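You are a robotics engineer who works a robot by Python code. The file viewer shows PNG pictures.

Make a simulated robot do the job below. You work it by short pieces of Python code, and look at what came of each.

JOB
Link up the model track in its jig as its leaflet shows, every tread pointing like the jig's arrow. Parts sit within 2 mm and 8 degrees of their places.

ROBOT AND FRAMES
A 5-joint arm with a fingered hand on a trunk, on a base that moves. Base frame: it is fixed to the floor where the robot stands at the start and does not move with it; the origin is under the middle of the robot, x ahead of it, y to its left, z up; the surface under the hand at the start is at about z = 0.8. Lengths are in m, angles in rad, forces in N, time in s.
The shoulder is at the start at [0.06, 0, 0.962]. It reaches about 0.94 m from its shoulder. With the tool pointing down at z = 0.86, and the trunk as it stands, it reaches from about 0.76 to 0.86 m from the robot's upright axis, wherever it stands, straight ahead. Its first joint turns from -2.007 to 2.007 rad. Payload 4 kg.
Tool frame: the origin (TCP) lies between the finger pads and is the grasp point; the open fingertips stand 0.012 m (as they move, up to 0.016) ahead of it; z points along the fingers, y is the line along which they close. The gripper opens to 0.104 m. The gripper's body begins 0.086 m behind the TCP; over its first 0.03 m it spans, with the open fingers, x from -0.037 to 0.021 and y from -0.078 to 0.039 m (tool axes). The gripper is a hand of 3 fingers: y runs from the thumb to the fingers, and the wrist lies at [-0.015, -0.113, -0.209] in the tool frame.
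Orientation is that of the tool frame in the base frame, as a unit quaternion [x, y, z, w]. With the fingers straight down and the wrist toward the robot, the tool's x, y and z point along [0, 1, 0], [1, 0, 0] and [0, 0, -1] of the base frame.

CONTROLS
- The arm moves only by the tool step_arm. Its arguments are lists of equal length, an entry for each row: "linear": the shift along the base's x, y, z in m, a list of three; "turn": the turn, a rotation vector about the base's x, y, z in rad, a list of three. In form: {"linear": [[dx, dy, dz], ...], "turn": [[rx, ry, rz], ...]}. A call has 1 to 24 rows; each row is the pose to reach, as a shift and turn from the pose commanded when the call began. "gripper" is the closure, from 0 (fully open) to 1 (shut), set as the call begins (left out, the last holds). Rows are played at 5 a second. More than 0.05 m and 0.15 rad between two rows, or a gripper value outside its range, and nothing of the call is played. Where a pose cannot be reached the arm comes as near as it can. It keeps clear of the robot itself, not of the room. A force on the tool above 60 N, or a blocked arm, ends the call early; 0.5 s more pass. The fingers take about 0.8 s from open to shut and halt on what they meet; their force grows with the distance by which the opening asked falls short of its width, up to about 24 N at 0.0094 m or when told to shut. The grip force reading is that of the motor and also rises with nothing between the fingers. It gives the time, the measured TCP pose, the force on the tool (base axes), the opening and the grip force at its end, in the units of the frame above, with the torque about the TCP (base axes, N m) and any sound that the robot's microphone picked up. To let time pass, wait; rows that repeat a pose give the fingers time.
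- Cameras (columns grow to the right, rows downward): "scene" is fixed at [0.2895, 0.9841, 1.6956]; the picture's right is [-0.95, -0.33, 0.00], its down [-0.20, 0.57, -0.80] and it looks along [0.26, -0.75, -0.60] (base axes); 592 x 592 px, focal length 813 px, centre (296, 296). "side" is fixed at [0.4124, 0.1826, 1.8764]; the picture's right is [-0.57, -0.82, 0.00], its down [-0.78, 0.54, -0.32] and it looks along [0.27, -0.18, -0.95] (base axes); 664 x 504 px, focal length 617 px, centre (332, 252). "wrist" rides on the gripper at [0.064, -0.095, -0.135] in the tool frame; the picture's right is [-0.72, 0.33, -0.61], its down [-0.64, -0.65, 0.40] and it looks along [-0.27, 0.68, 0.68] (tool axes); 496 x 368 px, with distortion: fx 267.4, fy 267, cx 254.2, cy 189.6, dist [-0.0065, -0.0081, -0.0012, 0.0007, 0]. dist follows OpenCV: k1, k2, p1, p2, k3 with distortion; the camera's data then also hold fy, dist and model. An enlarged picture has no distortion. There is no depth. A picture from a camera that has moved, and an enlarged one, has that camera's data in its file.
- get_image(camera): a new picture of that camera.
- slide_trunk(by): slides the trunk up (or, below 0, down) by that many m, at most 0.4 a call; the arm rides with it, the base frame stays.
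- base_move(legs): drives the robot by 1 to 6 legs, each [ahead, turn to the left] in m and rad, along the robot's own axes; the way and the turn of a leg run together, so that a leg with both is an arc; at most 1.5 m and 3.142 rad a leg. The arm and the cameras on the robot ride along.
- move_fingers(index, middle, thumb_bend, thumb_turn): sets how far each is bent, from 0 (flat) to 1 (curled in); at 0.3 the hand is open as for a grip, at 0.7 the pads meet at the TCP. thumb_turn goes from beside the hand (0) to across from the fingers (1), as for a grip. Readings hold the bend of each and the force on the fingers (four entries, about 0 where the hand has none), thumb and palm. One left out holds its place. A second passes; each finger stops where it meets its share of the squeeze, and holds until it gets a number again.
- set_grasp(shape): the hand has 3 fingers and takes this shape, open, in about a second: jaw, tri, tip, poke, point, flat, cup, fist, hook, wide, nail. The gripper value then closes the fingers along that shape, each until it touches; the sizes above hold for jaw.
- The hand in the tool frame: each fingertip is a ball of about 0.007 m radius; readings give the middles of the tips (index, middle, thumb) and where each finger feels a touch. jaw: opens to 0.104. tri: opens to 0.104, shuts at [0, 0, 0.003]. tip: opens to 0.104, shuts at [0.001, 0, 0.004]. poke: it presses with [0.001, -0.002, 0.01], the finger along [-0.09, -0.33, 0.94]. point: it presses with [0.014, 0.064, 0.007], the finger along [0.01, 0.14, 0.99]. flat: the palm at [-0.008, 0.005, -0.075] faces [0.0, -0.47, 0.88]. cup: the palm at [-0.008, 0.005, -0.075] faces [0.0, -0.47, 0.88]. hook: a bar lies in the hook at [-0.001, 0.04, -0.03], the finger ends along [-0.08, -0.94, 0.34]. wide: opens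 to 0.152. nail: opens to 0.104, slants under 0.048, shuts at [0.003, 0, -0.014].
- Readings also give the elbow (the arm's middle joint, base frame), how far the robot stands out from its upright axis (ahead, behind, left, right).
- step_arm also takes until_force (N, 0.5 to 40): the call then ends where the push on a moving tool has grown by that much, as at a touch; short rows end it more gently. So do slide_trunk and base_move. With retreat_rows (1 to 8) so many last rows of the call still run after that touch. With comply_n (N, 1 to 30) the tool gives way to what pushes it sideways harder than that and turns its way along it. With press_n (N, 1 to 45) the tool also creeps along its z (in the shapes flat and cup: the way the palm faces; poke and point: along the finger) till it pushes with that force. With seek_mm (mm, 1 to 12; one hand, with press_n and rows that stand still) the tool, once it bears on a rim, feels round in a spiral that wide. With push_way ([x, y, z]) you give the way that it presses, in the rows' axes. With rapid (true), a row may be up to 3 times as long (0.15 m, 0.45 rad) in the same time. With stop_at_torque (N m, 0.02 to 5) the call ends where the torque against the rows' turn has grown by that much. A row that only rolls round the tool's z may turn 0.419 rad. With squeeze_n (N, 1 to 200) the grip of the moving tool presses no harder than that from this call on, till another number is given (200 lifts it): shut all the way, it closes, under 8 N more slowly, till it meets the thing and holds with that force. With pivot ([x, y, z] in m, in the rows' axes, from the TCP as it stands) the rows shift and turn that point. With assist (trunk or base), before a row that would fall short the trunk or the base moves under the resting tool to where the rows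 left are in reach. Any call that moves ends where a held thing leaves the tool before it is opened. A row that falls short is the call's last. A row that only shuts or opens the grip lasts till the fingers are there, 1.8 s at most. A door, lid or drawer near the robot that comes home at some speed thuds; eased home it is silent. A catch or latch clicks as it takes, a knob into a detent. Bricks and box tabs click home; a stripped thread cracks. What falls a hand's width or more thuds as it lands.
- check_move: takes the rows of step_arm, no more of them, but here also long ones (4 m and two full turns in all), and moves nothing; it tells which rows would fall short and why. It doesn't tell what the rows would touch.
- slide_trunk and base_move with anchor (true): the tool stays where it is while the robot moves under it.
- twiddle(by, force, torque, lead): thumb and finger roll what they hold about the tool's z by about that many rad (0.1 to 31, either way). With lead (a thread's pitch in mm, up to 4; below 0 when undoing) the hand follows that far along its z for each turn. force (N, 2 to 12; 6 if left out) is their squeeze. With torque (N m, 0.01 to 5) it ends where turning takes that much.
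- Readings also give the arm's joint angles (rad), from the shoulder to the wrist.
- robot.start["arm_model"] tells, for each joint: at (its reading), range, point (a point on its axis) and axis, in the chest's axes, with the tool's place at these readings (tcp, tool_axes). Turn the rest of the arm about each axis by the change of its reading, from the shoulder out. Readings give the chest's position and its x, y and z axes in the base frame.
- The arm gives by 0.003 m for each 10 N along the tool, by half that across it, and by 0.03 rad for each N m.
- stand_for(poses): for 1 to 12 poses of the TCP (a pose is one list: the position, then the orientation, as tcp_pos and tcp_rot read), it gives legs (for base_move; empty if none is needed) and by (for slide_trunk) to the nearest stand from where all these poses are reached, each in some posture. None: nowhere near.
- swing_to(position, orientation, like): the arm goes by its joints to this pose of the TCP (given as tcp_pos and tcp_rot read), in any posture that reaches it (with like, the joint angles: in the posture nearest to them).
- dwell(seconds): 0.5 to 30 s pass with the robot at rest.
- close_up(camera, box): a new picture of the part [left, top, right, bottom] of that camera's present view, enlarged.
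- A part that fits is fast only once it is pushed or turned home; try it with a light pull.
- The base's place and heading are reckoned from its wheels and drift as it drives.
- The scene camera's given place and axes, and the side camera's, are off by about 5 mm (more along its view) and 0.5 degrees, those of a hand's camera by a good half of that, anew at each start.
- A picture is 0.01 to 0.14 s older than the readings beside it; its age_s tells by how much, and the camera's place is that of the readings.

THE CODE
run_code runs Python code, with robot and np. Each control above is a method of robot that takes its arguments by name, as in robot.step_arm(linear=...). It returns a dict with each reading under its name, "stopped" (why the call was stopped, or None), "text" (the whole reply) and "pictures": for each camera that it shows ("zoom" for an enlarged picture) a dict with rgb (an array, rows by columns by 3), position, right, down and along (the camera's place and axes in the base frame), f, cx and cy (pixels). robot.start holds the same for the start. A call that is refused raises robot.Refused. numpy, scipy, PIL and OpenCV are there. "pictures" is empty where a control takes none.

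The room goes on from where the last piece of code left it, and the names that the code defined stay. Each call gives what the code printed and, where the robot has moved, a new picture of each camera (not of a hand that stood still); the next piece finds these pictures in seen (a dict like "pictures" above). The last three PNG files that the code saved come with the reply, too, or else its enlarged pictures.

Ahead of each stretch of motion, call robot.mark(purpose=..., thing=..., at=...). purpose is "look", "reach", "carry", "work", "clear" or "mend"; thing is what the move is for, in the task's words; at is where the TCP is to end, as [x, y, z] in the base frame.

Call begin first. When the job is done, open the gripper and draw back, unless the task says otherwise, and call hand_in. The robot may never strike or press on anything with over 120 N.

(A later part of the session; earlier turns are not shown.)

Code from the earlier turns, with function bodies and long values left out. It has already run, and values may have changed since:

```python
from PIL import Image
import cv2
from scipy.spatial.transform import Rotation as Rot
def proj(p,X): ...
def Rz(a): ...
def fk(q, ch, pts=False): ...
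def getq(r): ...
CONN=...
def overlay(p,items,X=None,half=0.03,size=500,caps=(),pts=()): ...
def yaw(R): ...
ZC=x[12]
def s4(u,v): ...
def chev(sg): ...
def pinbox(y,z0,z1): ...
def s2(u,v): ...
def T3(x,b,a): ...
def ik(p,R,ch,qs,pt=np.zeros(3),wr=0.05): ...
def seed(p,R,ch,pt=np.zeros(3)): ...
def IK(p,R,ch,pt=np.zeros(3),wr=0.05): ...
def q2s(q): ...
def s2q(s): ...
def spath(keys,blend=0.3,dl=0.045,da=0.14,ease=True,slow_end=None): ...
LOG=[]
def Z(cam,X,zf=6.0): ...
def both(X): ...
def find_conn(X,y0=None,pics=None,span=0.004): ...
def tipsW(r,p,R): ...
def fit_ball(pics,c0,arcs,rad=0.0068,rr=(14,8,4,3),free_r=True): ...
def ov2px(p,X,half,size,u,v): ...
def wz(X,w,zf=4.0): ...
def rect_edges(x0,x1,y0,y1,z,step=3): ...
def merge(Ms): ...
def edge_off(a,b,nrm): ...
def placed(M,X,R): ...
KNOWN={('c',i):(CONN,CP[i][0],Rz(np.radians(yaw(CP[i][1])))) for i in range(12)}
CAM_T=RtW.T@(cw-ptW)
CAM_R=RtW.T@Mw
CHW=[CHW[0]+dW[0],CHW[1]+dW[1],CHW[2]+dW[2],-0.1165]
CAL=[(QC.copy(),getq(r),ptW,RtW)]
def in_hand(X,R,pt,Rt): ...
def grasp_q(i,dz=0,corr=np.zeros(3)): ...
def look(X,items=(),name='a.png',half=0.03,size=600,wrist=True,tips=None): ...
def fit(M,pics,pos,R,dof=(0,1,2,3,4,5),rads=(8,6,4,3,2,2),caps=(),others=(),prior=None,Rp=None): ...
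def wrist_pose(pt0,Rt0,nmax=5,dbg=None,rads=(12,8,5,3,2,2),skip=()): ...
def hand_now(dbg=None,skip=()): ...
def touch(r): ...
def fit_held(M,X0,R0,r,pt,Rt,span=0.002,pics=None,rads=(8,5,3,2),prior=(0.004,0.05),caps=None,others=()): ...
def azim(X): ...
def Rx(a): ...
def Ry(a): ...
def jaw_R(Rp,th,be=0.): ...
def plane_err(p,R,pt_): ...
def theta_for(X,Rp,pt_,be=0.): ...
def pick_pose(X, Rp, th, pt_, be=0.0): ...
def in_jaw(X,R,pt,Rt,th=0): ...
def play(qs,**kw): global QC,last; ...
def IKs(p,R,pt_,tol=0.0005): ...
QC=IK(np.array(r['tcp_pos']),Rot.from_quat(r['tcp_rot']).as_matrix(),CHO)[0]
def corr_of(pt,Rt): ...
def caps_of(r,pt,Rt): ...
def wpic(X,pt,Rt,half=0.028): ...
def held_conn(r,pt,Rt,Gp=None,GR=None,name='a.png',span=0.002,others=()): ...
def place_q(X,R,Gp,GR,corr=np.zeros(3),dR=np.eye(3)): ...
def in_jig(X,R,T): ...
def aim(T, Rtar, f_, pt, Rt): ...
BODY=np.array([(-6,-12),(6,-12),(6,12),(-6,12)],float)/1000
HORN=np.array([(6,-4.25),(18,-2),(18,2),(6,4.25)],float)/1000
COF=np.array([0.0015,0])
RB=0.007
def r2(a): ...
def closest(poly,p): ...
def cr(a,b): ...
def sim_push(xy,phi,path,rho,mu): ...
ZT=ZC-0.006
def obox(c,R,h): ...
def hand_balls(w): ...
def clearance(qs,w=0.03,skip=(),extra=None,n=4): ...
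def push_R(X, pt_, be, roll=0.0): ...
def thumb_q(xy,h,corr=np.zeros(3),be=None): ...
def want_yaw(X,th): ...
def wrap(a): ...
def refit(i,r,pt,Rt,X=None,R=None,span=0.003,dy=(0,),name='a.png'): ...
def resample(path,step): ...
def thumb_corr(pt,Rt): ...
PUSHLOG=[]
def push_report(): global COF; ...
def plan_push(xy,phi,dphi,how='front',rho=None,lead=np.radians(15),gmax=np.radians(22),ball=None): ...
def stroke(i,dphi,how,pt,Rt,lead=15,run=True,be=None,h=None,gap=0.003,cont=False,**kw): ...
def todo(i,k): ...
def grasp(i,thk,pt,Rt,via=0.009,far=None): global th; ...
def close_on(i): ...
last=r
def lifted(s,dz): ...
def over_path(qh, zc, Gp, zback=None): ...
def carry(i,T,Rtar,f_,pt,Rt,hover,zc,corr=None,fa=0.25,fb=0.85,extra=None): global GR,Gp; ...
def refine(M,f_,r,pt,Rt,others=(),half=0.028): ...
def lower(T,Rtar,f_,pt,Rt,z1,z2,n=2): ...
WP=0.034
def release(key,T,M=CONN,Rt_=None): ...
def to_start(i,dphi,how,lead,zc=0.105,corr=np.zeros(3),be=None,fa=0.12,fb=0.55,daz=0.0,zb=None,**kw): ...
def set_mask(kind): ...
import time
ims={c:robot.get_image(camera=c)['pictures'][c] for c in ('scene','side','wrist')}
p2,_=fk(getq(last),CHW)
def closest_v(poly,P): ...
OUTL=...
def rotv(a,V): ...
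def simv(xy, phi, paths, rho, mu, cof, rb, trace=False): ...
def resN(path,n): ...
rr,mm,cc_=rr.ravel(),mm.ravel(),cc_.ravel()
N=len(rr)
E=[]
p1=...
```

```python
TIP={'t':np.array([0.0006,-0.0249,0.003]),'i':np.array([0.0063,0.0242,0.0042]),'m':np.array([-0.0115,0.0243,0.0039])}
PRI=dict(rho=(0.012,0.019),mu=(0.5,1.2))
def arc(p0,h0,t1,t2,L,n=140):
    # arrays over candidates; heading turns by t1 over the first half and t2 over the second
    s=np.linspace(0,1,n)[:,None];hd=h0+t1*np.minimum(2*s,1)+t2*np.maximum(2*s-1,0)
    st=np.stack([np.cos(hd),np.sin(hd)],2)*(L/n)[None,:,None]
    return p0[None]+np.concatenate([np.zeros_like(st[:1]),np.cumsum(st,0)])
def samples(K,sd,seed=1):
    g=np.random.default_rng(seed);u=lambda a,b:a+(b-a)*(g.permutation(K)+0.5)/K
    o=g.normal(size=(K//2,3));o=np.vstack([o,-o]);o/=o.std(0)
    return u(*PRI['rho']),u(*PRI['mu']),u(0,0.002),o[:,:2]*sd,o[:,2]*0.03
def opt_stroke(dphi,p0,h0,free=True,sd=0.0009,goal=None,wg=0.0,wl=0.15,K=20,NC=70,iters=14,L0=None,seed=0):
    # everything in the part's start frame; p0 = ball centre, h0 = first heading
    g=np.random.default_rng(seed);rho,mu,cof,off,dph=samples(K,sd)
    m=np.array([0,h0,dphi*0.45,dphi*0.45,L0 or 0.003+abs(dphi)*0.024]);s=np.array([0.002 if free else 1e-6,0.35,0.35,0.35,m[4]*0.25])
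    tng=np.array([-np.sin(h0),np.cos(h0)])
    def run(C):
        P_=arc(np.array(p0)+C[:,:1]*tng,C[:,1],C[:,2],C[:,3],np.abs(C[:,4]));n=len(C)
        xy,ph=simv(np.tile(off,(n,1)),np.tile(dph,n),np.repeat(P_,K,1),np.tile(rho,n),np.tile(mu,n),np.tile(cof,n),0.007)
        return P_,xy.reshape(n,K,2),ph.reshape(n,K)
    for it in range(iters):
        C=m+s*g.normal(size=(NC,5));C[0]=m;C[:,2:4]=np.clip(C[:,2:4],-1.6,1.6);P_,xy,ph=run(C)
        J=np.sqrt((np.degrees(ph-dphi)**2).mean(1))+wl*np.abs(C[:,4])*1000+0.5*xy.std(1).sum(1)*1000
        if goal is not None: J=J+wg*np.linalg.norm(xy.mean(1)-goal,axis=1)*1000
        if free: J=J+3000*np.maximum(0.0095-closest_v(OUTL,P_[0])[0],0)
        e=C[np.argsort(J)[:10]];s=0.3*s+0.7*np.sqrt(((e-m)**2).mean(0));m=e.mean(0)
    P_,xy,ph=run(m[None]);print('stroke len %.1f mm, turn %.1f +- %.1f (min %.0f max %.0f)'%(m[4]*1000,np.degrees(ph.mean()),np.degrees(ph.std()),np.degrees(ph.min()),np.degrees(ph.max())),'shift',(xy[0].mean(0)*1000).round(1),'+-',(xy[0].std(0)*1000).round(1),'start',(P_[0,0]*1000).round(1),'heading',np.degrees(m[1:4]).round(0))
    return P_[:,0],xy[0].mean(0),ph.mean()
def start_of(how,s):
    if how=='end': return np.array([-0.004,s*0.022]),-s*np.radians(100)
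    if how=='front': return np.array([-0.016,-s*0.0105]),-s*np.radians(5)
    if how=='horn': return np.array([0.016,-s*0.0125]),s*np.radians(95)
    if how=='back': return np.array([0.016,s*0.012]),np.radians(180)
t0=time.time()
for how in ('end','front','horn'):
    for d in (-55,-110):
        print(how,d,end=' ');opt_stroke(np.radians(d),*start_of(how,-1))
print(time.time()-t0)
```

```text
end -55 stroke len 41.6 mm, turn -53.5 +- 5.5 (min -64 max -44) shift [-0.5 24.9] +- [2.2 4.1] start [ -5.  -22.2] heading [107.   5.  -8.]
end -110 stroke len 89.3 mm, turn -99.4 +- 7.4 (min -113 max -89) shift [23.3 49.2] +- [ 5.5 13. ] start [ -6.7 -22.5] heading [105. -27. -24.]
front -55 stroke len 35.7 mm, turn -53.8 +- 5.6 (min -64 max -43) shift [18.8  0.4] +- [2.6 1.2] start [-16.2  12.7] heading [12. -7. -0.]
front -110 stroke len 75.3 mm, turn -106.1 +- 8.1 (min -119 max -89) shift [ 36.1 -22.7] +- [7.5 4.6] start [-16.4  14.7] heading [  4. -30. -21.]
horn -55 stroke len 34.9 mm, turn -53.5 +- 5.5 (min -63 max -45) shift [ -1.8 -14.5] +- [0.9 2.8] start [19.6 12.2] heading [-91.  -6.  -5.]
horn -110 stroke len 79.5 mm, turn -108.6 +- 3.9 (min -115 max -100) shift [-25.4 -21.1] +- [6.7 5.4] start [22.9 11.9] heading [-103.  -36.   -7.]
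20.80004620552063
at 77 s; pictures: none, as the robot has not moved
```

```python
def cal_rows():
    out=[]
    for qc,qm,pt_,Rt_,*rest in CAL[10:]:
        chw=rest[0] if rest else CHW0
        p1,R1=fk(qc,chw);p2,R2=fk(qm,chw);L_=[l for l in LOG if np.allclose(l[0],qc)]
        tp=rest[1] if rest else np.array(L_[-1][2]['tcp_pos'])
        out.append(np.r_[p1,pt_-p1,pt_-p2,pt_-tp,Rot.from_matrix(Rt_@R2.T).as_rotvec(),chw[2]])
    return np.array(out)
CHW0=list(CHW)
def regional(X):
    A=cal_rows();w=1/(np.linalg.norm(A[:,:3]-X,axis=1)**2+0.03**2+(A[:,-1]-CHW[2])**2)**1.5;return (w@A[:,3:-1])/w.sum()
def hand_est():
    p,R=fk(getq(last),CHW);d=regional(p);pt=(p+d[3:6]+np.array(last['tcp_pos'])+d[6:9])/2
    return pt,Rot.from_rotvec(d[9:12]).as_matrix()@R
def hand_now(dbg=None,skip=(),quiet=False):
    p,R=fk(QC,CHW);pe,Re=hand_est();cw,Mw,qual=wrist_pose(pe,Re,dbg=dbg,skip=skip)
    if cw is None or qual['n']<40 or qual['inl']<0.55:
        print('no landmarks; est - model',((pe-p)*1000).round(1),qual);return pe,Re
    Rt=Mw@CAM_R.T;pt=cw-Rt@CAM_T
    if len(qual['used'])>=2: CAL.append((QC.copy(),getq(last),pt,Rt,list(CHW),np.array(last['tcp_pos'])))
    else: pt=(pt+pe)/2;Rt=Re
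    print('hand - model mm',((pt-p)*1000).round(1),'- est',((pt-pe)*1000).round(1),'mrad',(Rot.from_matrix(Rt@R.T).as_rotvec()*1000).round(0),{k:(round(float(v),2) if k!='used' else v) for k,v in qual.items()});return pt,Rt
def tip_q(tip,xy,h,corr,be=0.,roll=0.):
    X=np.array([xy[0],xy[1],ZT+h])-corr;return IKs(X,push_R(X,TIP[tip],be,roll),TIP[tip])
def tips_at(q,corr):
    p,R=fk(q,CHW);return {k:p+R@v+corr for k,v in TIP.items()}
def part_gap(P,xy,phi):
    pl=(r2(-phi)@(P[:2]-xy[:2]))[None];d,_=closest_v(OUTL,pl)
    inside=cv2.pointPolygonTest((OUTL*1000).astype(np.float32),tuple(map(float,pl[0]*1000)),False)>0
    return np.hypot(0 if inside else d[0],max(P[2]-ZT-0.012,0))-0.0072
def gaps(qs,corr,xy,phi,lab='gap to part'):
    qq=[a+(b-a)*t for a,b in zip(qs[:-1],qs[1:]) for t in (0.25,0.5,0.75,1)];T=[tips_at(q,corr) for q in qq]
    g={k:min(part_gap(t[k],xy,phi) for t in T) for k in TIP};print(lab,{k:round(v*1000,1) for k,v in g.items()});return g
def plan_stroke(i,dphi,how,tip,corr,be=0.,h=0.0104,now=None,**kw):
    X,Rp=KNOWN[('c',i)][1:];phi=np.radians(yaw(Rp));s=np.sign(dphi);p0,h0=start_of(how,s)
    if now is not None: p0=r2(-phi)@(now[:2]-X[:2]);kw=dict(dict(free=False,sd=0.0006,L0=abs(dphi)*0.03+0.001),**kw)
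    path,sh,ph=opt_stroke(dphi,p0,h0,**kw);W=path@r2(phi).T+X[:2];end=X[:2]+r2(phi)@sh
    n=max(1,int(np.ceil(np.linalg.norm(np.diff(W,axis=0),axis=1).sum()/0.007)));Wn=resN(W,n+1)
    qs=[tip_q(tip,p_,h,corr,be) for p_ in Wn]
    Pf=resN(W,4*n*6+1);_,_,tr=simv(X[None,:2],np.array([phi]),Pf[:,None,:],np.array([0.016]),np.array([0.8]),np.array([0.001]),0.007,trace=True)
    qq=[a+(b-a)*t for a,b in zip(qs[:-1],qs[1:]) for t in (0.25,0.5,0.75,1)]
    print('other tips',{k:round(1000*min(part_gap(tips_at(q,corr)[k],t[0,:2],t[0,2]) for q,t in zip(qq,tr[5::6])),1) for k in TIP if k!=tip},'ends at',end.round(4),round(np.degrees(phi+ph),1))
    return dict(i=i,qs=qs,W=W,end=end,phi=phi+ph,tip=tip,h=h,corr=corr,be=be,X=X,phi0=phi)
pt,Rt=hand_est();print((pt-fk(QC,CHW)[0])*1000);corr=regional(pt)[:3];print(corr*1000);corr[2]=-0.0004
SP=plan_stroke(7,np.radians(-58),'end','i',corr)
s1=q2s(SP['qs'][0]);ap=spath([q2s(QC),lifted(s1,0.012),s1],blend=0.4)
gaps([QC]+ap,corr,SP['X'],SP['phi0']);clearance(ap+SP['qs'][1:],WP,skip=[('c',7)],n=5)
```

```text
[ 0.4831 -1.6369 -1.362 ]
[ 1.5947 -1.8305  0.4557]
stroke len 44.7 mm, turn -56.6 +- 5.5 (min -66 max -46) shift [-0.3 26.3] +- [2.2 4.7] start [ -4.6 -22.1] heading [112.  -2.  -9.]
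other tips {'t': np.float64(9.4), 'm': np.float64(10.3)} ends at [ 0.8913 -0.1613] 31.2
gap to part {'t': np.float64(4.5), 'i': np.float64(2.9), 'm': np.float64(10.3)}
clearance [('table', 3.5, 5), ('rimB', 26.9, 1), ('board', 30.9, 1), ('sup02', 44.4, 1), (('c', 4), 47.6, 11)] of 11
at 77 s; pictures: none, as the robot has not moved
```

```python
def look_part(i,r,X=None,R=None,span=0.002,dy=(0,),name='a.png'):
    pt,Rt=hand_now(skip=[('c',i)]);X2,ph2=refit(i,r,pt,Rt,X,R,span=span,dy=dy,name=name)
    print('tips in part',{k:(Rz(-ph2)@(pt+Rt@v-[X2[0],X2[1],ZT])*1000).round(1).tolist() for k,v in TIP.items()});return pt,Rt,X2,ph2
robot.mark(purpose='reach',thing='connector',at=fk(ap[-1],CHW)[0].tolist())
r=play(ap);touch(r)
pt,Rt,X2,ph2=look_part(7,r)
```

```text
t 78.5 rows 4 meas-cmd mm [-0.2 -0.9 -0.4] mrad [-0. -3. -0.] F [-1.0, -0.9, 0.1] fing [0.0, 0.0, 0.0, 0.0, 0.0, 0.0]
hand - model mm [ 0.7 -1.1  0.7] - est [0.2 0.4 0. ] mrad [ 1. -1.  0.] {'n': 347.0, 'inl': 0.92, 'med': 0.24, 'used': [('c', 8)]}
conn 7 [ 0.9175 -0.1616  0.8201] yaw 87.8 {'n': 648, 'inl': 0.83, 'med': 0.35} off guess [-0.1  0.4  0. ] 0.0
tips in part {'t': [-0.6, 28.0, 12.7], 'i': [-4.3, -21.3, 11.6], 'm': [-21.8, -18.0, 11.8]}
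at 79 s; pictures: scene, wrist, side, a.png
```

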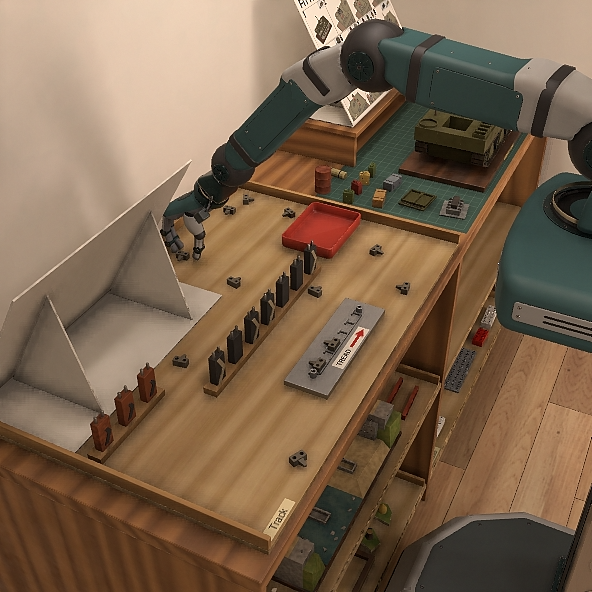

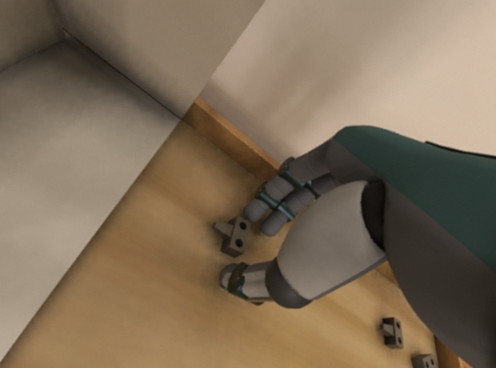

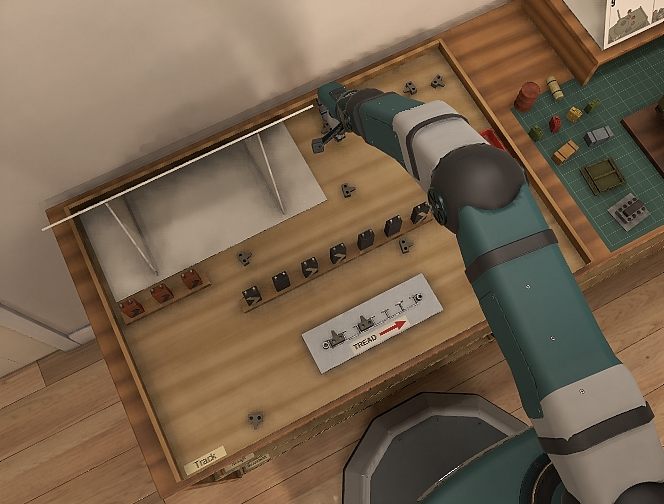

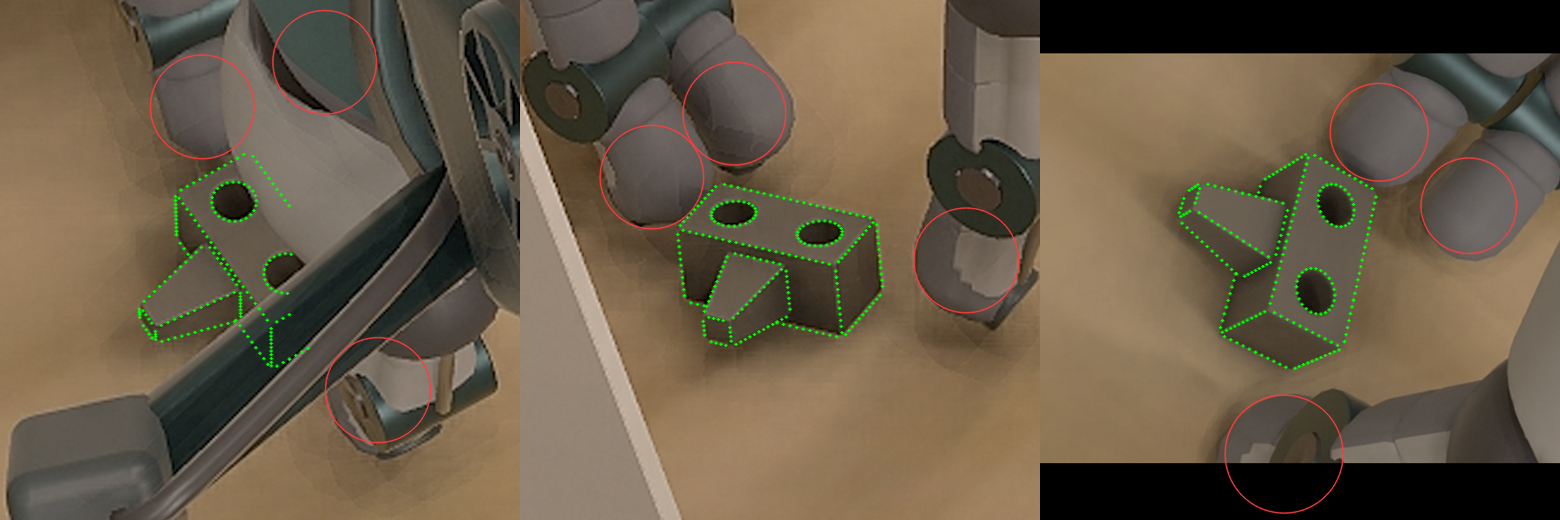

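```python
def tip_corr(tip,pt,Rt):
    p,R=fk(QC,CHW);return (pt+Rt@TIP[tip])-(p+R@TIP[tip])
def do_stroke(SP,pre=()):
    i=SP['i'];qs=list(pre)+SP['qs'][1:]
    robot.mark(purpose='work',thing='connector',at=fk(qs[-1],CHW)[0].tolist())
    r=play(qs);touch(r)
    pt,Rt,X2,ph2=look_part(i,r,np.r_[SP['end'],ZC],Rz(SP['phi']),span=0.004,dy=(-14,0,14))
    end=pt+Rt@TIP[SP['tip']];print('turned',round(np.degrees(wrap(ph2-SP['phi0'])),1),'of',round(np.degrees(SP['phi']-SP['phi0']),1),'tip off plan',((end-np.r_[SP['W'][-1],ZT+SP['h']])*1000).round(1))
    W=SP['W']+np.linspace(0,1,len(SP['W']))[:,None]*(end[:2]-SP['W'][-1]);PUSHLOG.append((SP['X'][:2].copy(),SP['phi0'],W,X2[:2],ph2));return r,pt,Rt
corr=tip_corr('i',pt,Rt);print(corr*1000)
SP=plan_stroke(7,np.radians(-58),'end','i',corr,h=0.0100,now=pt+Rt@TIP['i'])
res=clearance(SP['qs'][1:],WP,skip=[('c',7)])
assert res[0][1][0]>0.001
r,pt,Rt=do_stroke(SP);todo(7,1)
```

```text
[ 0.6653 -1.0775  0.7522]
stroke len 45.7 mm, turn -56.8 +- 4.9 (min -65 max -46) shift [-0.8 26.5] +- [2.  4.7] start [ -4.3 -21.3] heading [115.  -6.  -5.]
other tips {'t': np.float64(10.3), 'm': np.float64(9.9)} ends at [ 0.8911 -0.1614] 31.0
clearance [('table', 1.9, 2), ('rimB', 31.8, 1), ('board', 36.9, 1), (('c', 4), 47.6, 7)] of 7
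t 80.3 rows 7 meas-cmd mm [ 1.6 -0.2 -1.9] mrad [-2. -7.  4.] F [-1.0, -0.1, -0.5] fing [0.0, 0.1, 0.0, 0.1, 0.1, 0.0]
hand - model mm [1.7 0.1 0.5] - est [-0.2  1.8  0.8] mrad [-3. -6.  6.] {'n': 457.0, 'inl': 0.95, 'med': 0.3, 'used': [('c', 8), ('c', 9)]}
conn 7 [ 0.8928 -0.1568  0.8201] yaw 43.0 {'n': 355, 'inl': 0.71, 'med': 0.48} off guess [1.7 4.6 0. ] 12.0
tips in part {'t': [-43.8, 19.9, 10.8], 'i': [-12.8, -18.6, 9.9], 'm': [-27.8, -28.1, 10.2]}
turned -44.8 of -56.8 tip off plan [ 1.   1.3 -0.1]
left to turn -68.8
at 80 s; pictures: scene, wrist, side, a.png
```

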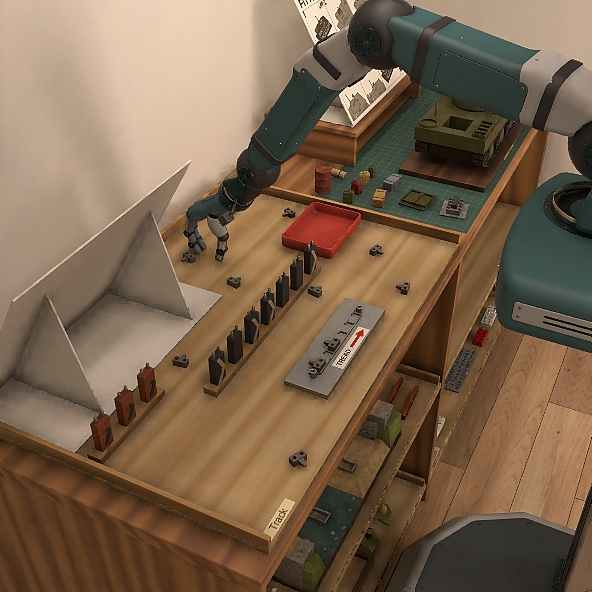

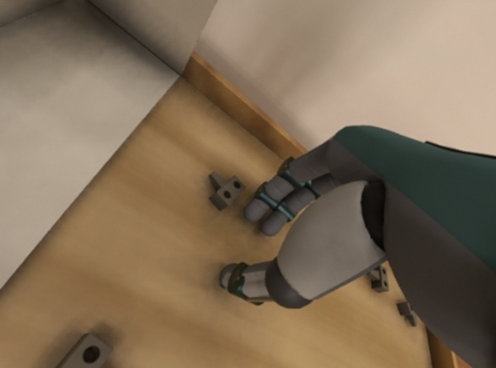

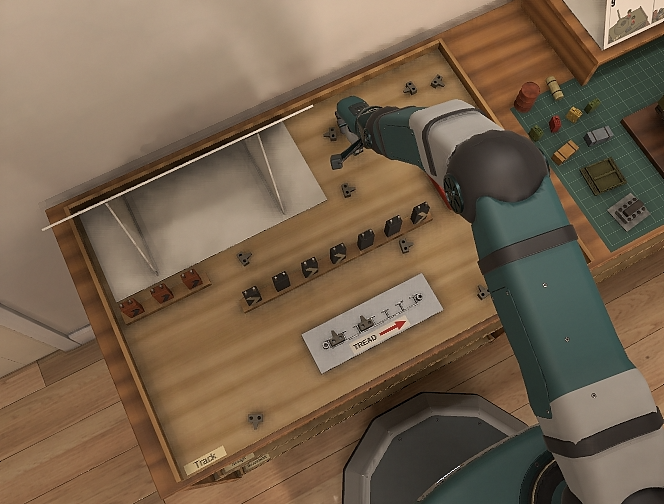

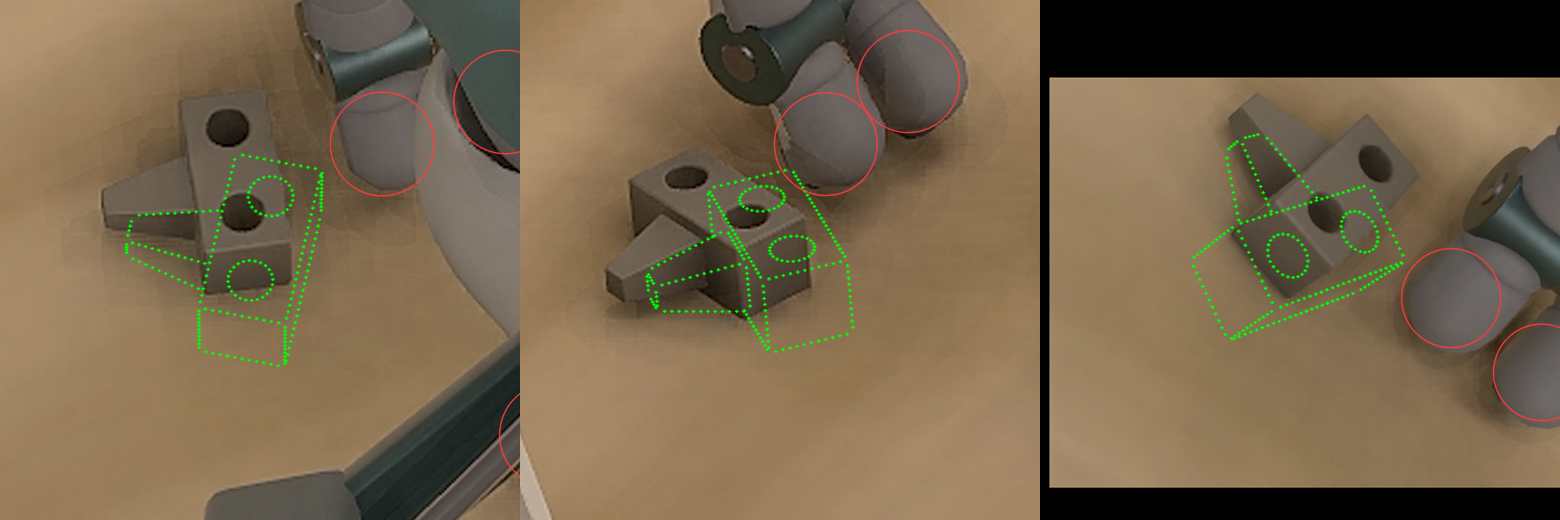

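```python
def find_conn(pics,X,y0,caps=(),span=0.025,dyaw=70,step=0.0005):
    n=int((span+0.03)/step);g=np.arange(-n,n+1)*step;GX,GY=np.meshgrid(g,g,indexing='xy');Pw=np.c_[X[0]+GX.ravel(),X[1]+GY.ravel(),np.full(GX.size,ZC)];S_=[]
    for p in pics:
        uv=proj(p,Pw).astype(np.float32);im=p['rgb'].astype(np.float32);ok=np.ones(im.shape[:2],np.uint8)
        for a,b,rad in caps:
            if min((a-p['position'])@p['along'],(b-p['position'])@p['along'])<0.02: continue
            for t in np.linspace(0,1,8):
                c=a+(b-a)*t;u,v=proj(p,c)[0];cv2.circle(ok,(int(u),int(v)),int(1.1*rad*p['f']/((c-p['position'])@p['along'])),0,-1)
        mx,my=uv[:,0].reshape(GX.shape),uv[:,1].reshape(GX.shape);I=cv2.remap(im[:,:,0],mx,my,cv2.INTER_LINEAR);V=cv2.remap(ok,mx,my,cv2.INTER_NEAREST)
        if V.sum()<100: S_.append(None);continue
        wood=np.percentile(I[V>0],70);S_.append(np.clip((0.66-I/wood)*8,-1,1)*V)
    m=int(0.03/step);best=[]
    for yw in y0+np.arange(-dyaw,dyaw+1,5):
        tot=0
        for p,Sc in zip(pics,S_):
            if Sc is None: continue
            T=np.zeros((2*m+1,2*m+1),np.uint8);c0=p['position']
            for so_ in CONN['solids']:
                v=so_['v']@Rz(np.radians(yw)).T+[X[0],X[1],ZC];v=c0+(v-c0)*((ZC-c0[2])/(v[:,2]-c0[2]))[:,None]
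                cv2.fillConvexPoly(T,cv2.convexHull(np.round((v[:,:2]-X[:2])/step+m).astype(np.int32)),1)
            T=T.astype(np.float32);T=T-0.6*(cv2.dilate(T,np.ones((7,7)))-T);tot=tot+cv2.matchTemplate(Sc.astype(np.float32),T,cv2.TM_CCORR)
        j,i_=np.unravel_index(tot.argmax(),tot.shape);best.append((tot.max(),X[0]+(i_-(n-m))*step,X[1]+(j-(n-m))*step,yw))
    b=max(best);return np.array([b[1],b[2],ZC]),b[3]
def look_part(i,r,X=None,R=None,span=0.015,dyaw=40,name='a.png',hand=None,**kw):
    pt,Rt=hand or hand_now(skip=[('c',i)]);X=KNOWN[('c',i)][1] if X is None else X;R=KNOWN[('c',i)][2] if R is None else R;X=np.array([X[0],X[1],ZC])
    caps=caps_of(r,pt,Rt);pics=both(X)+[wpic(X,pt,Rt,half=0.036)];Xg,yg=find_conn(pics,X,yaw(R),caps,span=span,dyaw=dyaw)
    X2,ph2=refit(i,r,pt,Rt,Xg,Rz(np.radians(yg)),span=0.001,name=name)
    print('tips in part',{k:(Rz(-ph2)@(pt+Rt@v-[X2[0],X2[1],ZT])*1000).round(1).tolist() for k,v in TIP.items()});return pt,Rt,X2,ph2
pt,Rt,X2,ph2=look_part(7,r,span=0.02,hand=(pt,Rt))
x0,p0,pa,_,_=PUSHLOG[-1];PUSHLOG[-1]=(x0,p0,pa,X2[:2],ph2);todo(7,1)
rr,mm,cc_=np.meshgrid([0.010,0.014,0.017,0.02],[0.1,0.2,0.3,0.45,0.6,1.0],[0.0015],indexing='ij');rr,mm,cc_=rr.ravel(),mm.ravel(),cc_.ravel();N=len(rr)
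def push_check(rr,mm,cc_,rb=0.007):
    E=[];N=len(rr)
    for x0,p0,pa,x1,p1 in PUSHLOG:
        P_=resN(pa,200);xy,ph=simv(np.tile(x0,(N,1)),np.full(N,p0),np.repeat(P_[:,None,:],N,1),rr,mm,cc_,rb)
        print('turn',np.degrees(wrap(p1-p0)).round(1),'shift',((x1-x0)*1000).round(1),'len',np.linalg.norm(np.diff(P_,axis=0),axis=1).sum().round(4));E.append(np.c_[np.degrees(wrap(ph-p1)),(xy-x1)*1000])
    for j in range(N): print(rr[j],mm[j],cc_[j],[e[j].round(1).tolist() for e in E])
push_check(rr,mm,cc_)
```

```text
conn 7 [ 0.9032 -0.1597  0.8201] yaw 63.2 {'n': 668, 'inl': 0.71, 'med': 0.41} off guess [ 0.4 -0.5  0. ] -9.8
tips in part {'t': [-36.3, 44.5, 10.8], 'i': [-20.5, -2.4, 9.9], 'm': [-37.9, -6.1, 10.2]}
left to turn -89.0
turn 17.7 shift [ 3.4 -6.4] len 0.0142
turn 8.4 shift [ 2.7 -2.8] len 0.0063
turn -24.6 shift [-14.4   1.9] len 0.0444
0.01 0.1 0.0015 [[12.1, -1.0, 2.3], [7.5, -1.0, 0.8], [-24.5, 1.4, 3.4]]
0.01 0.2 0.0015 [[12.9, -1.4, 2.0], [8.0, -1.2, 0.7], [-29.2, 0.7, 3.2]]
0.01 0.3 0.0015 [[13.8, -1.7, 1.7], [8.4, -1.3, 0.5], [-33.0, 0.2, 2.9]]
0.01 0.45 0.0015 [[15.1, -2.1, 1.3], [8.8, -1.4, 0.4], [-37.3, -0.5, 2.5]]
0.01 0.6 0.0015 [[15.3, -2.2, 1.3], [8.8, -1.5, 0.4], [-40.6, -1.1, 2.2]]
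0.01 1.0 0.0015 [[15.3, -2.2, 1.3], [8.8, -1.5, 0.4], [-45.8, -2.0, 1.6]]
0.014 0.1 0.0015 [[4.0, -0.3, 0.9], [3.0, -0.4, 0.3], [-9.0, -1.0, 2.4]]
0.014 0.2 0.0015 [[4.7, -0.7, 0.5], [3.4, -0.6, 0.0], [-16.5, -3.1, 2.2]]
0.014 0.3 0.0015 [[5.3, -1.1, 0.2], [3.7, -0.8, -0.2], [-22.3, -4.8, 2.0]]
0.014 0.45 0.0015 [[5.9, -1.6, -0.2], [4.1, -1.0, -0.4], [-28.9, -6.8, 1.5]]
0.014 0.6 0.0015 [[6.0, -1.6, -0.3], [4.1, -1.0, -0.4], [-33.8, -8.3, 1.1]]
0.014 1.0 0.0015 [[6.0, -1.6, -0.3], [4.1, -1.0, -0.4], [-40.0, -10.5, -0.1]]
0.017 0.1 0.0015 [[-0.3, 0.1, 0.1], [0.6, -0.0, -0.1], [1.7, -1.0, 1.6]]
0.017 0.2 0.0015 [[0.2, -0.4, -0.3], [0.9, -0.3, -0.3], [-7.7, -4.9, 1.4]]
0.017 0.3 0.0015 [[0.7, -0.9, -0.8], [1.2, -0.5, -0.6], [-15.0, -8.0, 1.1]]
0.017 0.45 0.0015 [[1.0, -1.3, -1.1], [1.6, -0.8, -0.9], [-23.3, -11.7, 0.5]]
0.017 0.6 0.0015 [[1.0, -1.3, -1.1], [1.6, -0.8, -0.9], [-27.1, -13.6, -0.6]]
0.017 1.0 0.0015 [[1.0, -1.3, -1.1], [1.6, -0.8, -0.9], [-31.1, -15.9, -2.4]]
0.02 0.1 0.0015 [[-3.6, 0.4, -0.6], [-1.2, 0.2, -0.3], [9.9, 0.1, 1.0]]
0.02 0.2 0.0015 [[-3.2, -0.2, -1.0], [-0.9, -0.1, -0.6], [0.1, -5.6, 0.6]]
0.02 0.3 0.0015 [[-2.9, -0.7, -1.5], [-0.7, -0.3, -0.9], [-8.8, -10.8, 0.2]]
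0.02 0.45 0.0015 [[-2.7, -1.1, -1.8], [-0.4, -0.6, -1.2], [-17.2, -16.0, -1.2]]
0.02 0.6 0.0015 [[-2.7, -1.2, -1.8], [-0.4, -0.6, -1.2], [-18.8, -17.4, -2.8]]
0.02 1.0 0.0015 [[-2.7, -1.2, -1.8], [-0.4, -0.6, -1.2], [-21.8, -19.5, -4.9]]
at 80 s; pictures: a.png
```

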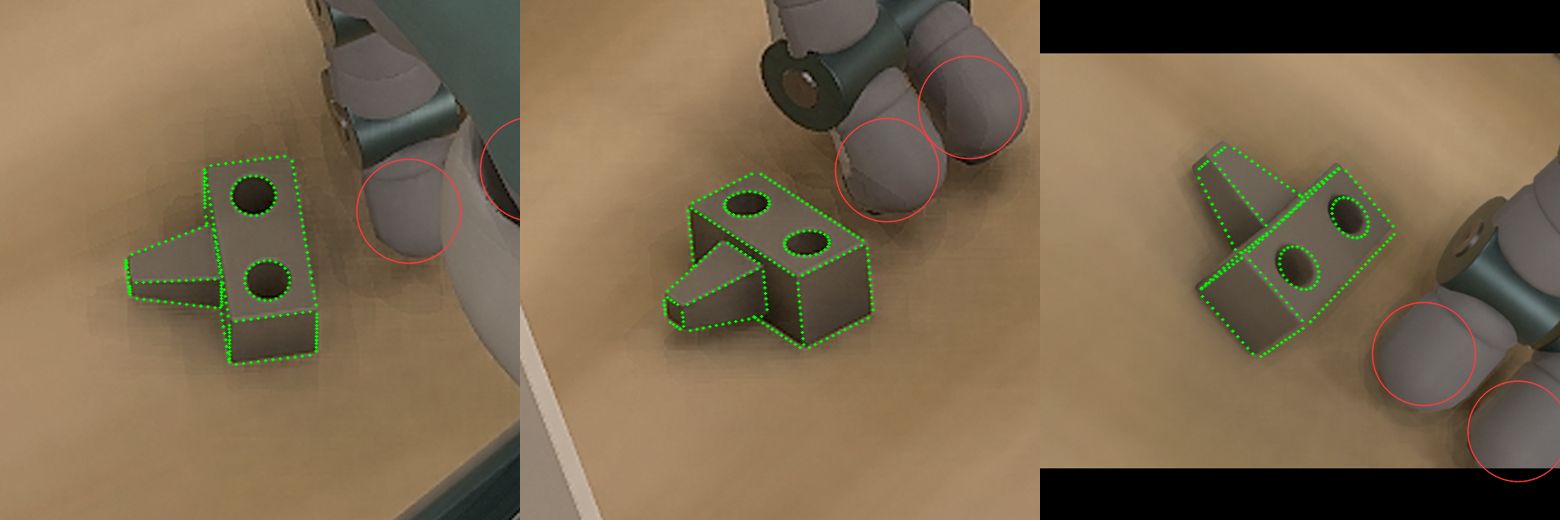

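```python
PRI=dict(rho=(0.015,0.019),mu=(0.02,0.25))
def do_stroke(SP,pre=()):
    i=SP['i'];qs=list(pre)+SP['qs'][1:]
    robot.mark(purpose='work',thing='connector',at=fk(qs[-1],CHW)[0].tolist())
    r=play(qs);touch(r)
    pt,Rt,X2,ph2=look_part(i,r,np.r_[SP['end'],ZC],Rz(SP['phi']),span=0.018,dyaw=50)
    end=pt+Rt@TIP[SP['tip']];print('turned',round(np.degrees(wrap(ph2-SP['phi0'])),1),'of',round(np.degrees(SP['phi']-SP['phi0']),1),'tip off plan',((end-np.r_[SP['W'][-1],ZT+SP['h']])*1000).round(1))
    W=SP['W']+np.linspace(0,1,len(SP['W']))[:,None]*(end[:2]-SP['W'][-1]);PUSHLOG.append((SP['X'][:2].copy(),SP['phi0'],W,X2[:2],ph2));return r,pt,Rt
def plan_stroke(i,dphi,how,tip,corr,be=0.,h=0.0100,now=None,part=None,**kw):
    X,Rp=part or KNOWN[('c',i)][1:];phi=np.radians(yaw(Rp));s=np.sign(dphi);p0,h0=start_of(how,s)
    if now is not None: p0=r2(-phi)@(now[:2]-X[:2]);kw=dict(dict(free=False,sd=0.0007,L0=abs(dphi)*0.036+0.001),**kw)
    else: kw=dict(dict(L0=abs(dphi)*0.036+0.003),**kw)
    path,sh,ph=opt_stroke(dphi,p0,h0,**kw);W=path@r2(phi).T+X[:2];end=X[:2]+r2(phi)@sh
    n=max(1,int(np.ceil(np.linalg.norm(np.diff(W,axis=0),axis=1).sum()/0.007)));Wn=resN(W,n+1)
    qs=[tip_q(tip,p_,h,corr,be) for p_ in Wn]
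    Pf=resN(W,4*n*6+1);_,_,tr=simv(X[None,:2],np.array([phi]),Pf[:,None,:],np.array([0.017]),np.array([0.1]),np.array([0.001]),0.007,trace=True)
    qq=[a+(b-a)*t for a,b in zip(qs[:-1],qs[1:]) for t in (0.25,0.5,0.75,1)]
    print('other tips',{k:round(1000*float(min(part_gap(tips_at(q,corr)[k],t[0,:2],t[0,2]) for q,t in zip(qq,tr[5::6]))),1) for k in TIP if k!=tip},'ends at',end.round(4),round(np.degrees(phi+ph),1),
      'ball in part',[(r2(-t[0,2])@(p_-t[0,:2])*1000).round(0).tolist() for p_,t in list(zip(Pf[1:],tr))[len(tr)//4-1::len(tr)//4]])
    return dict(i=i,qs=qs,W=W,end=end,phi=phi+ph,tip=tip,h=h,corr=corr,be=be,X=X,phi0=phi)
corr=regional(pt)[:3];print(corr*1000)
for d in (-89,-55):
    SP=plan_stroke(7,np.radians(d),'horn','m',corr,iters=20)
SP=plan_stroke(7,np.radians(-89),'front','t',corr,iters=20)
```

```text
[ 1.6311 -1.5937  0.4462]
stroke len 64.7 mm, turn -88.3 +- 3.5 (min -95 max -82) shift [-22.5 -18.5] +- [2.7 3.3] start [20.3 12.1] heading [-101.  -22.  -25.]
other tips {'t': 15.1, 'i': 10.7} ends at [ 0.9095 -0.1882] -25.0 ball in part [[16.0, 9.0], [15.0, 10.0], [17.0, 9.0], [22.0, 8.0]]
stroke len 39.3 mm, turn -54.4 +- 3.4 (min -60 max -49) shift [ -9.5 -15.1] +- [0.7 1.8] start [18.8 12.3] heading [-100.   -1.  -16.]
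other tips {'t': 22.9, 'i': 13.9} ends at [ 0.9123 -0.175 ] 8.8 ball in part [[17.0, 9.0], [16.0, 9.0], [17.0, 9.0], [20.0, 9.0]]
stroke len 70.6 mm, turn -83.8 +- 7.4 (min -95 max -66) shift [ 36.1 -26.6] +- [6.2 2.1] start [-16.2  12.2] heading [  1. -23. -23.]
other tips {'i': 10.0, 'm': 10.7} ends at [ 0.9432 -0.1395] -20.5 ball in part [[-13.0, 9.0], [-13.0, 7.0], [-13.0, 8.0], [-13.0, 12.0]]
at 80 s; pictures: none, as the robot has not moved
```

```python
def hop(SP,hz=0.013,f0=0.12,f1=0.9):
    s0=q2s(QC);s1=q2s(SP['qs'][0]);z0=tips_at(QC,SP['corr'])[SP['tip']][2]-ZT
    a=lifted(s0,max(SP['h']+hz-z0,0));b=lifted(s1,hz)
    ap=spath([s0,a+(b-a)*f0,a+(b-a)*f1,s1],blend=0.45)
    gaps([QC]+ap,SP['corr'],SP['X'],SP['phi0']);return ap
def cut(SP,frac):
    n=len(SP['qs'])-1;k=int(round(n*frac));W=SP['W'][:int(round((len(SP['W'])-1)*k/n))+1];Pf=resN(W,200)
    xy,ph=simv(SP['X'][None,:2],np.array([SP['phi0']]),Pf[:,None,:],np.array([np.mean(PRI['rho'])]),np.array([0.1]),np.array([0.001]),0.007)
    return dict(SP,qs=SP['qs'][:k+1],W=W,end=xy[0],phi=ph[0])
SP=plan_stroke(7,np.radians(-89),'horn','m',corr,iters=20)
ap=hop(SP);res=clearance(ap+SP['qs'][1:],WP,skip=[('c',7)])
g=gaps([QC]+ap,SP['corr'],SP['X'],SP['phi0'])
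if min(g.values())>0.0015 and res[0][1][0]>0.001:
    robot.mark(purpose='reach',thing='connector',at=fk(ap[-1],CHW)[0].tolist())
    r,pt,Rt=do_stroke(cut(SP,0.6),pre=ap);todo(7,1)
```

```text
stroke len 64.7 mm, turn -88.3 +- 3.5 (min -95 max -82) shift [-22.5 -18.5] +- [2.7 3.3] start [20.3 12.1] heading [-101.  -22.  -25.]
other tips {'t': 15.1, 'i': 10.7} ends at [ 0.9095 -0.1882] -25.0 ball in part [[16.0, 9.0], [15.0, 10.0], [17.0, 9.0], [22.0, 8.0]]
gap to part {'t': np.float64(34.1), 'i': np.float64(2.6), 'm': np.float64(2.4)}
clearance [('table', 1.9, 6), ('board', 21.1, 6), ('rimB', 31.3, 15), (('c', 4), 33.9, 5)] of 15
gap to part {'t': np.float64(34.1), 'i': np.float64(2.6), 'm': np.float64(2.4)}
t 82.8 rows 11 meas-cmd mm [ 1.1 -1.5 -1.3] mrad [-0. -3. -1.] F [-0.5, 0.2, -0.3] fing [0.0, 0.0, 0.1, 0.0, 0.0, 0.1]
hand - model mm [ 1.4 -1.5  0.3] - est [0.  0.6 0.2] mrad [-0. -1.  1.] {'n': 351.0, 'inl': 0.91, 'med': 0.28, 'used': [('c', 8)]}
conn 7 [ 0.9087 -0.1718  0.8201] yaw 62.4 {'n': 190, 'inl': 0.77, 'med': 0.47} off guess [ 1.6 -1.6  0. ] 5.1
tips in part {'t': [11.1, 38.6, 10.7], 'i': [29.8, -7.1, 9.6], 'm': [12.7, -12.0, 9.9]}
turned -0.8 of -55.9 tip off plan [-0.2  0.1 -0.1]
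left to turn -89.1
at 83 s; pictures: scene, wrist, side, a.png
```

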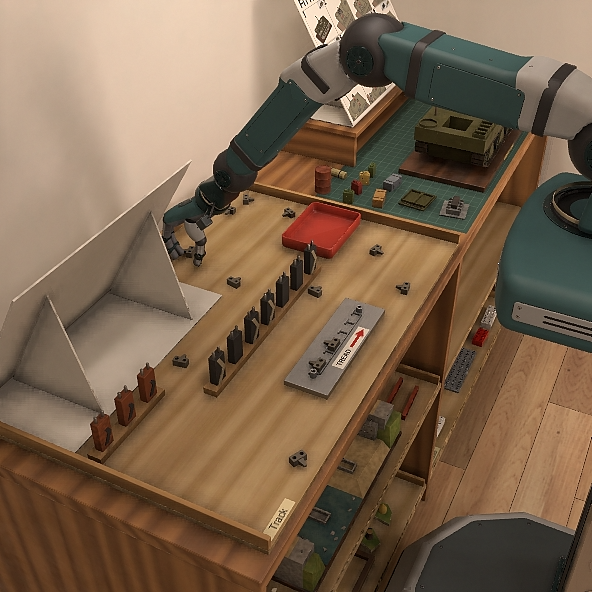

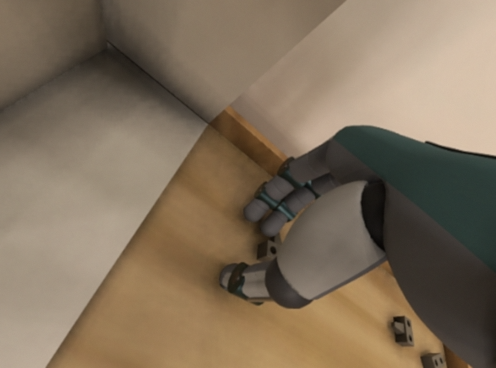

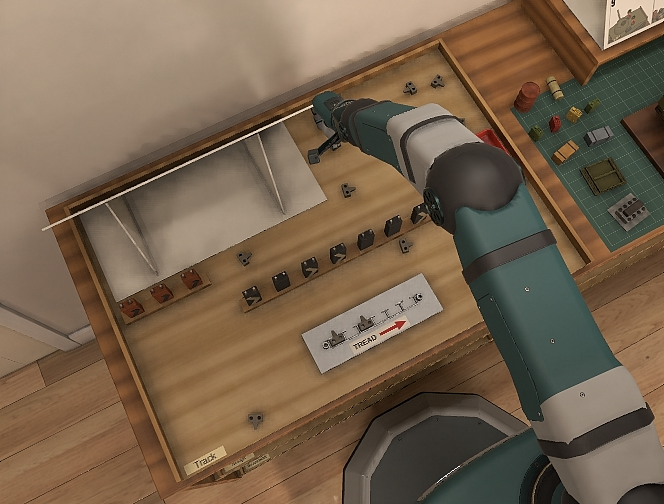

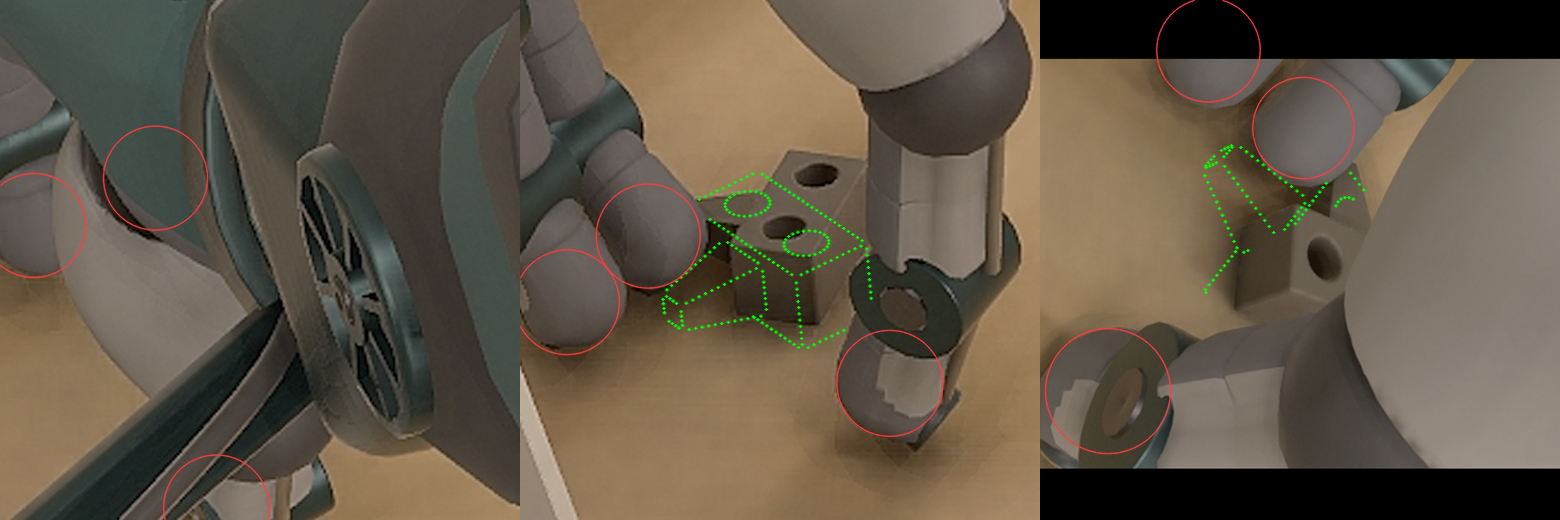

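```python
def find_holes(pics,X,y0,caps=(),span=0.02,dyaw=60,step=0.0004,zt=None,top=3):
    zt=ZT+0.012 if zt is None else zt
    m=int(0.013/step);n=int(span/step)+m;g=np.arange(-n,n+1)*step;GX,GY=np.meshgrid(g,g,indexing='xy');Pw=np.c_[X[0]+GX.ravel(),X[1]+GY.ravel(),np.full(GX.size,zt)];D=0
    k=np.arange(-14,15)*step;RR=np.hypot(*np.meshgrid(k,k));disc=(RR<0.0026).astype(np.float32);disc/=disc.sum()
    for p in pics:
        uv=proj(p,Pw).astype(np.float32);im=p['rgb'].astype(np.float32).mean(2);ok=np.ones(im.shape[:2],np.uint8)
        for a,b,rad in caps:
            if min((a-p['position'])@p['along'],(b-p['position'])@p['along'])<0.02: continue
            for t in np.linspace(0,1,8):
                c=a+(b-a)*t;u,v=proj(p,c)[0];cv2.circle(ok,(int(u),int(v)),int(0.8*rad*p['f']/((c-p['position'])@p['along'])),0,-1)
        mx,my=uv[:,0].reshape(GX.shape),uv[:,1].reshape(GX.shape);I=np.log(cv2.remap(im,mx,my,cv2.INTER_LINEAR,borderMode=cv2.BORDER_REPLICATE)+8);V=cv2.remap(ok,mx,my,cv2.INTER_NEAREST)
        Ib=cv2.GaussianBlur(I,(0,0),1.2);ring=np.array([np.roll(Ib,(int(round(0.0042/step*np.sin(a))),int(round(0.0042/step*np.cos(a)))),(0,1)) for a in np.arange(12)*np.pi/6])
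        D=D+np.clip(np.sort(ring,0)[1]-cv2.filter2D(I,-1,disc),0,1)*V
    out=[]
    for yw in y0+np.arange(-dyaw,dyaw+1,3):
        d=r2(np.radians(yw))@[0,0.0065/step];sh_=lambda s:cv2.warpAffine(D.astype(np.float32),np.array([[1,0,-s*d[0]],[0,1,-s*d[1]]]),D.shape[::-1])
        tot=(np.sqrt(sh_(1))+np.sqrt(sh_(-1)))[m:-m,m:-m];j,i_=np.unravel_index(tot.argmax(),tot.shape);out.append((tot.max(),X[0]+(i_-(n-m))*step,X[1]+(j-(n-m))*step,yw))
    b=max(out);return np.array([b[1],b[2],ZC]),b[3],b[0]
def look_part(i,r,X=None,R=None,span=0.015,dyaw=40,name='a.png',hand=None,**kw):
    pt,Rt=hand or hand_now(skip=[('c',i)]);X=KNOWN[('c',i)][1] if X is None else X;R=KNOWN[('c',i)][2] if R is None else R;X=np.array([X[0],X[1],ZC])
    caps=caps_of(r,pt,Rt);pics=both(X)+[wpic(X,pt,Rt,half=0.034)];Xh,yh,sc_=find_holes(pics,X,yaw(R),caps,span=span,dyaw=dyaw)
    cands=[('holes',Xh,yh),('plan',X,yaw(R)),('shape',)+find_conn(pics,X,yaw(R),caps,span=span,dyaw=dyaw)];best=None
    for nm,Xg,yg in cands:
        for rads in ((4,3,2),(10,6,3,2)):
            f_=fit(CONN,pics,Xg,Rz(np.radians(yg)),(0,1,5),rads,caps=caps);s_=f_[2]['inl']*f_[2]['n']/(0.3+f_[2]['med'])
            if best is None or s_>best[0]: best=(s_,f_,nm)
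    f_=best[1];X2,ph2=f_[0],np.radians(yaw(f_[1]));KNOWN[('c',i)]=(CONN,X2,f_[1])
    print('conn',i,X2.round(4),'yaw',round(yaw(f_[1]),1),f_[2],best[2],'| holes say',((Xh-X2)[:2]*1000).round(1),round(yh-yaw(f_[1]),1),'| off guess',((X2-X)[:2]*1000).round(1),round(yaw(f_[1]@R.T),1))
    if name: Image.fromarray(np.hstack([overlay(p,[(CONN,X2,f_[1])],half=0.035,size=480,caps=caps,pts=[(t,0.007) for t in tipsW(r,pt,Rt)]) for p in pics])).save(name)
    print('tips in part',{k:(Rz(-ph2)@(pt+Rt@v-[X2[0],X2[1],ZT])*1000).round(1).tolist() for k,v in TIP.items()});return pt,Rt,X2,ph2
pt,Rt,X2,ph2=look_part(7,r,np.array([0.9123,-0.175,ZC]),Rz(np.radians(7)),hand=(pt,Rt))
x0,p0,pa,_,_=PUSHLOG[-1];PUSHLOG[-1]=(x0,p0,pa,X2[:2],ph2);todo(7,1)
rr,mm,cc_=[a.ravel() for a in np.meshgrid([0.015,0.016,0.017,0.018],[0.0,0.1,0.2,0.3],[0.0015],indexing='ij')];push_check(rr,mm,cc_)
```

```text
conn 7 [ 0.908  -0.1776  0.8201] yaw 5.4 {'n': 194, 'inl': 0.89, 'med': 0.29} holes | holes say [-0.1  0.2] 3.6 | off guess [-4.3 -2.6] -1.6
tips in part {'t': [-25.0, 36.0, 10.7], 'i': [23.5, 26.8, 9.6], 'm': [18.3, 9.8, 9.9]}
left to turn -32.5
turn 17.7 shift [ 3.4 -6.4] len 0.0142
turn 8.4 shift [ 2.7 -2.8] len 0.0063
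turn -24.6 shift [-14.4   1.9] len 0.0444
turn -57.8 shift [  4.8 -17.9] len 0.0386
0.015 0.0 0.0015 [[1.9, 0.4, 1.0], [1.7, -0.0, 0.4], [5.0, 2.2, 2.1], [-4.4, 0.9, 1.8]]
0.015 0.1 0.0015 [[2.5, -0.1, 0.6], [2.1, -0.2, 0.2], [-5.3, -1.1, 2.1], [-4.9, 1.7, 1.8]]
0.015 0.2 0.0015 [[3.0, -0.6, 0.2], [2.5, -0.5, -0.1], [-13.5, -3.8, 2.0], [-5.4, 2.4, 1.8]]
0.015 0.3 0.0015 [[3.6, -1.1, -0.2], [2.8, -0.7, -0.3], [-19.8, -5.9, 1.7], [-5.8, 3.1, 1.7]]
0.016 0.0 0.0015 [[0.5, 0.5, 0.8], [1.0, 0.1, 0.3], [8.6, 2.7, 1.8], [-0.5, 1.9, 0.7]]
0.016 0.1 0.0015 [[1.0, 0.0, 0.4], [1.3, -0.1, 0.0], [-1.7, -1.1, 1.9], [-1.0, 2.7, 0.7]]
0.016 0.2 0.0015 [[1.6, -0.5, -0.1], [1.6, -0.4, -0.2], [-10.5, -4.4, 1.7], [-1.5, 3.4, 0.7]]
0.016 0.3 0.0015 [[2.1, -1.0, -0.5], [2.0, -0.6, -0.5], [-17.3, -7.0, 1.4], [-1.9, 4.1, 0.7]]
0.017 0.0 0.0015 [[-0.8, 0.7, 0.5], [0.3, 0.2, 0.2], [11.5, 3.2, 1.6], [3.2, 3.0, -0.3]]
0.017 0.1 0.0015 [[-0.3, 0.1, 0.1], [0.6, -0.0, -0.1], [1.7, -1.0, 1.6], [2.6, 3.7, -0.2]]
0.017 0.2 0.0015 [[0.2, -0.4, -0.3], [0.9, -0.3, -0.3], [-7.7, -4.9, 1.4], [2.2, 4.4, -0.1]]
0.017 0.3 0.0015 [[0.7, -0.9, -0.8], [1.2, -0.5, -0.6], [-15.0, -8.0, 1.1], [1.8, 5.0, -0.1]]
0.018 0.0 0.0015 [[-2.2, 0.9, 0.4], [-0.3, 0.3, 0.1], [13.9, 3.7, 1.4], [6.7, 4.1, -1.2]]
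0.018 0.1 0.0015 [[-1.5, 0.2, -0.1], [-0.1, 0.1, -0.2], [4.7, -0.7, 1.3], [6.1, 4.7, -1.0]]
0.018 0.2 0.0015 [[-1.0, -0.3, -0.6], [0.2, -0.2, -0.4], [-5.0, -5.3, 1.1], [5.6, 5.3, -0.9]]
0.018 0.3 0.0015 [[-0.6, -0.8, -1.0], [0.5, -0.5, -0.7], [-12.8, -9.0, 0.8], [5.3, 5.8, -0.8]]
at 83 s; pictures: a.png
```

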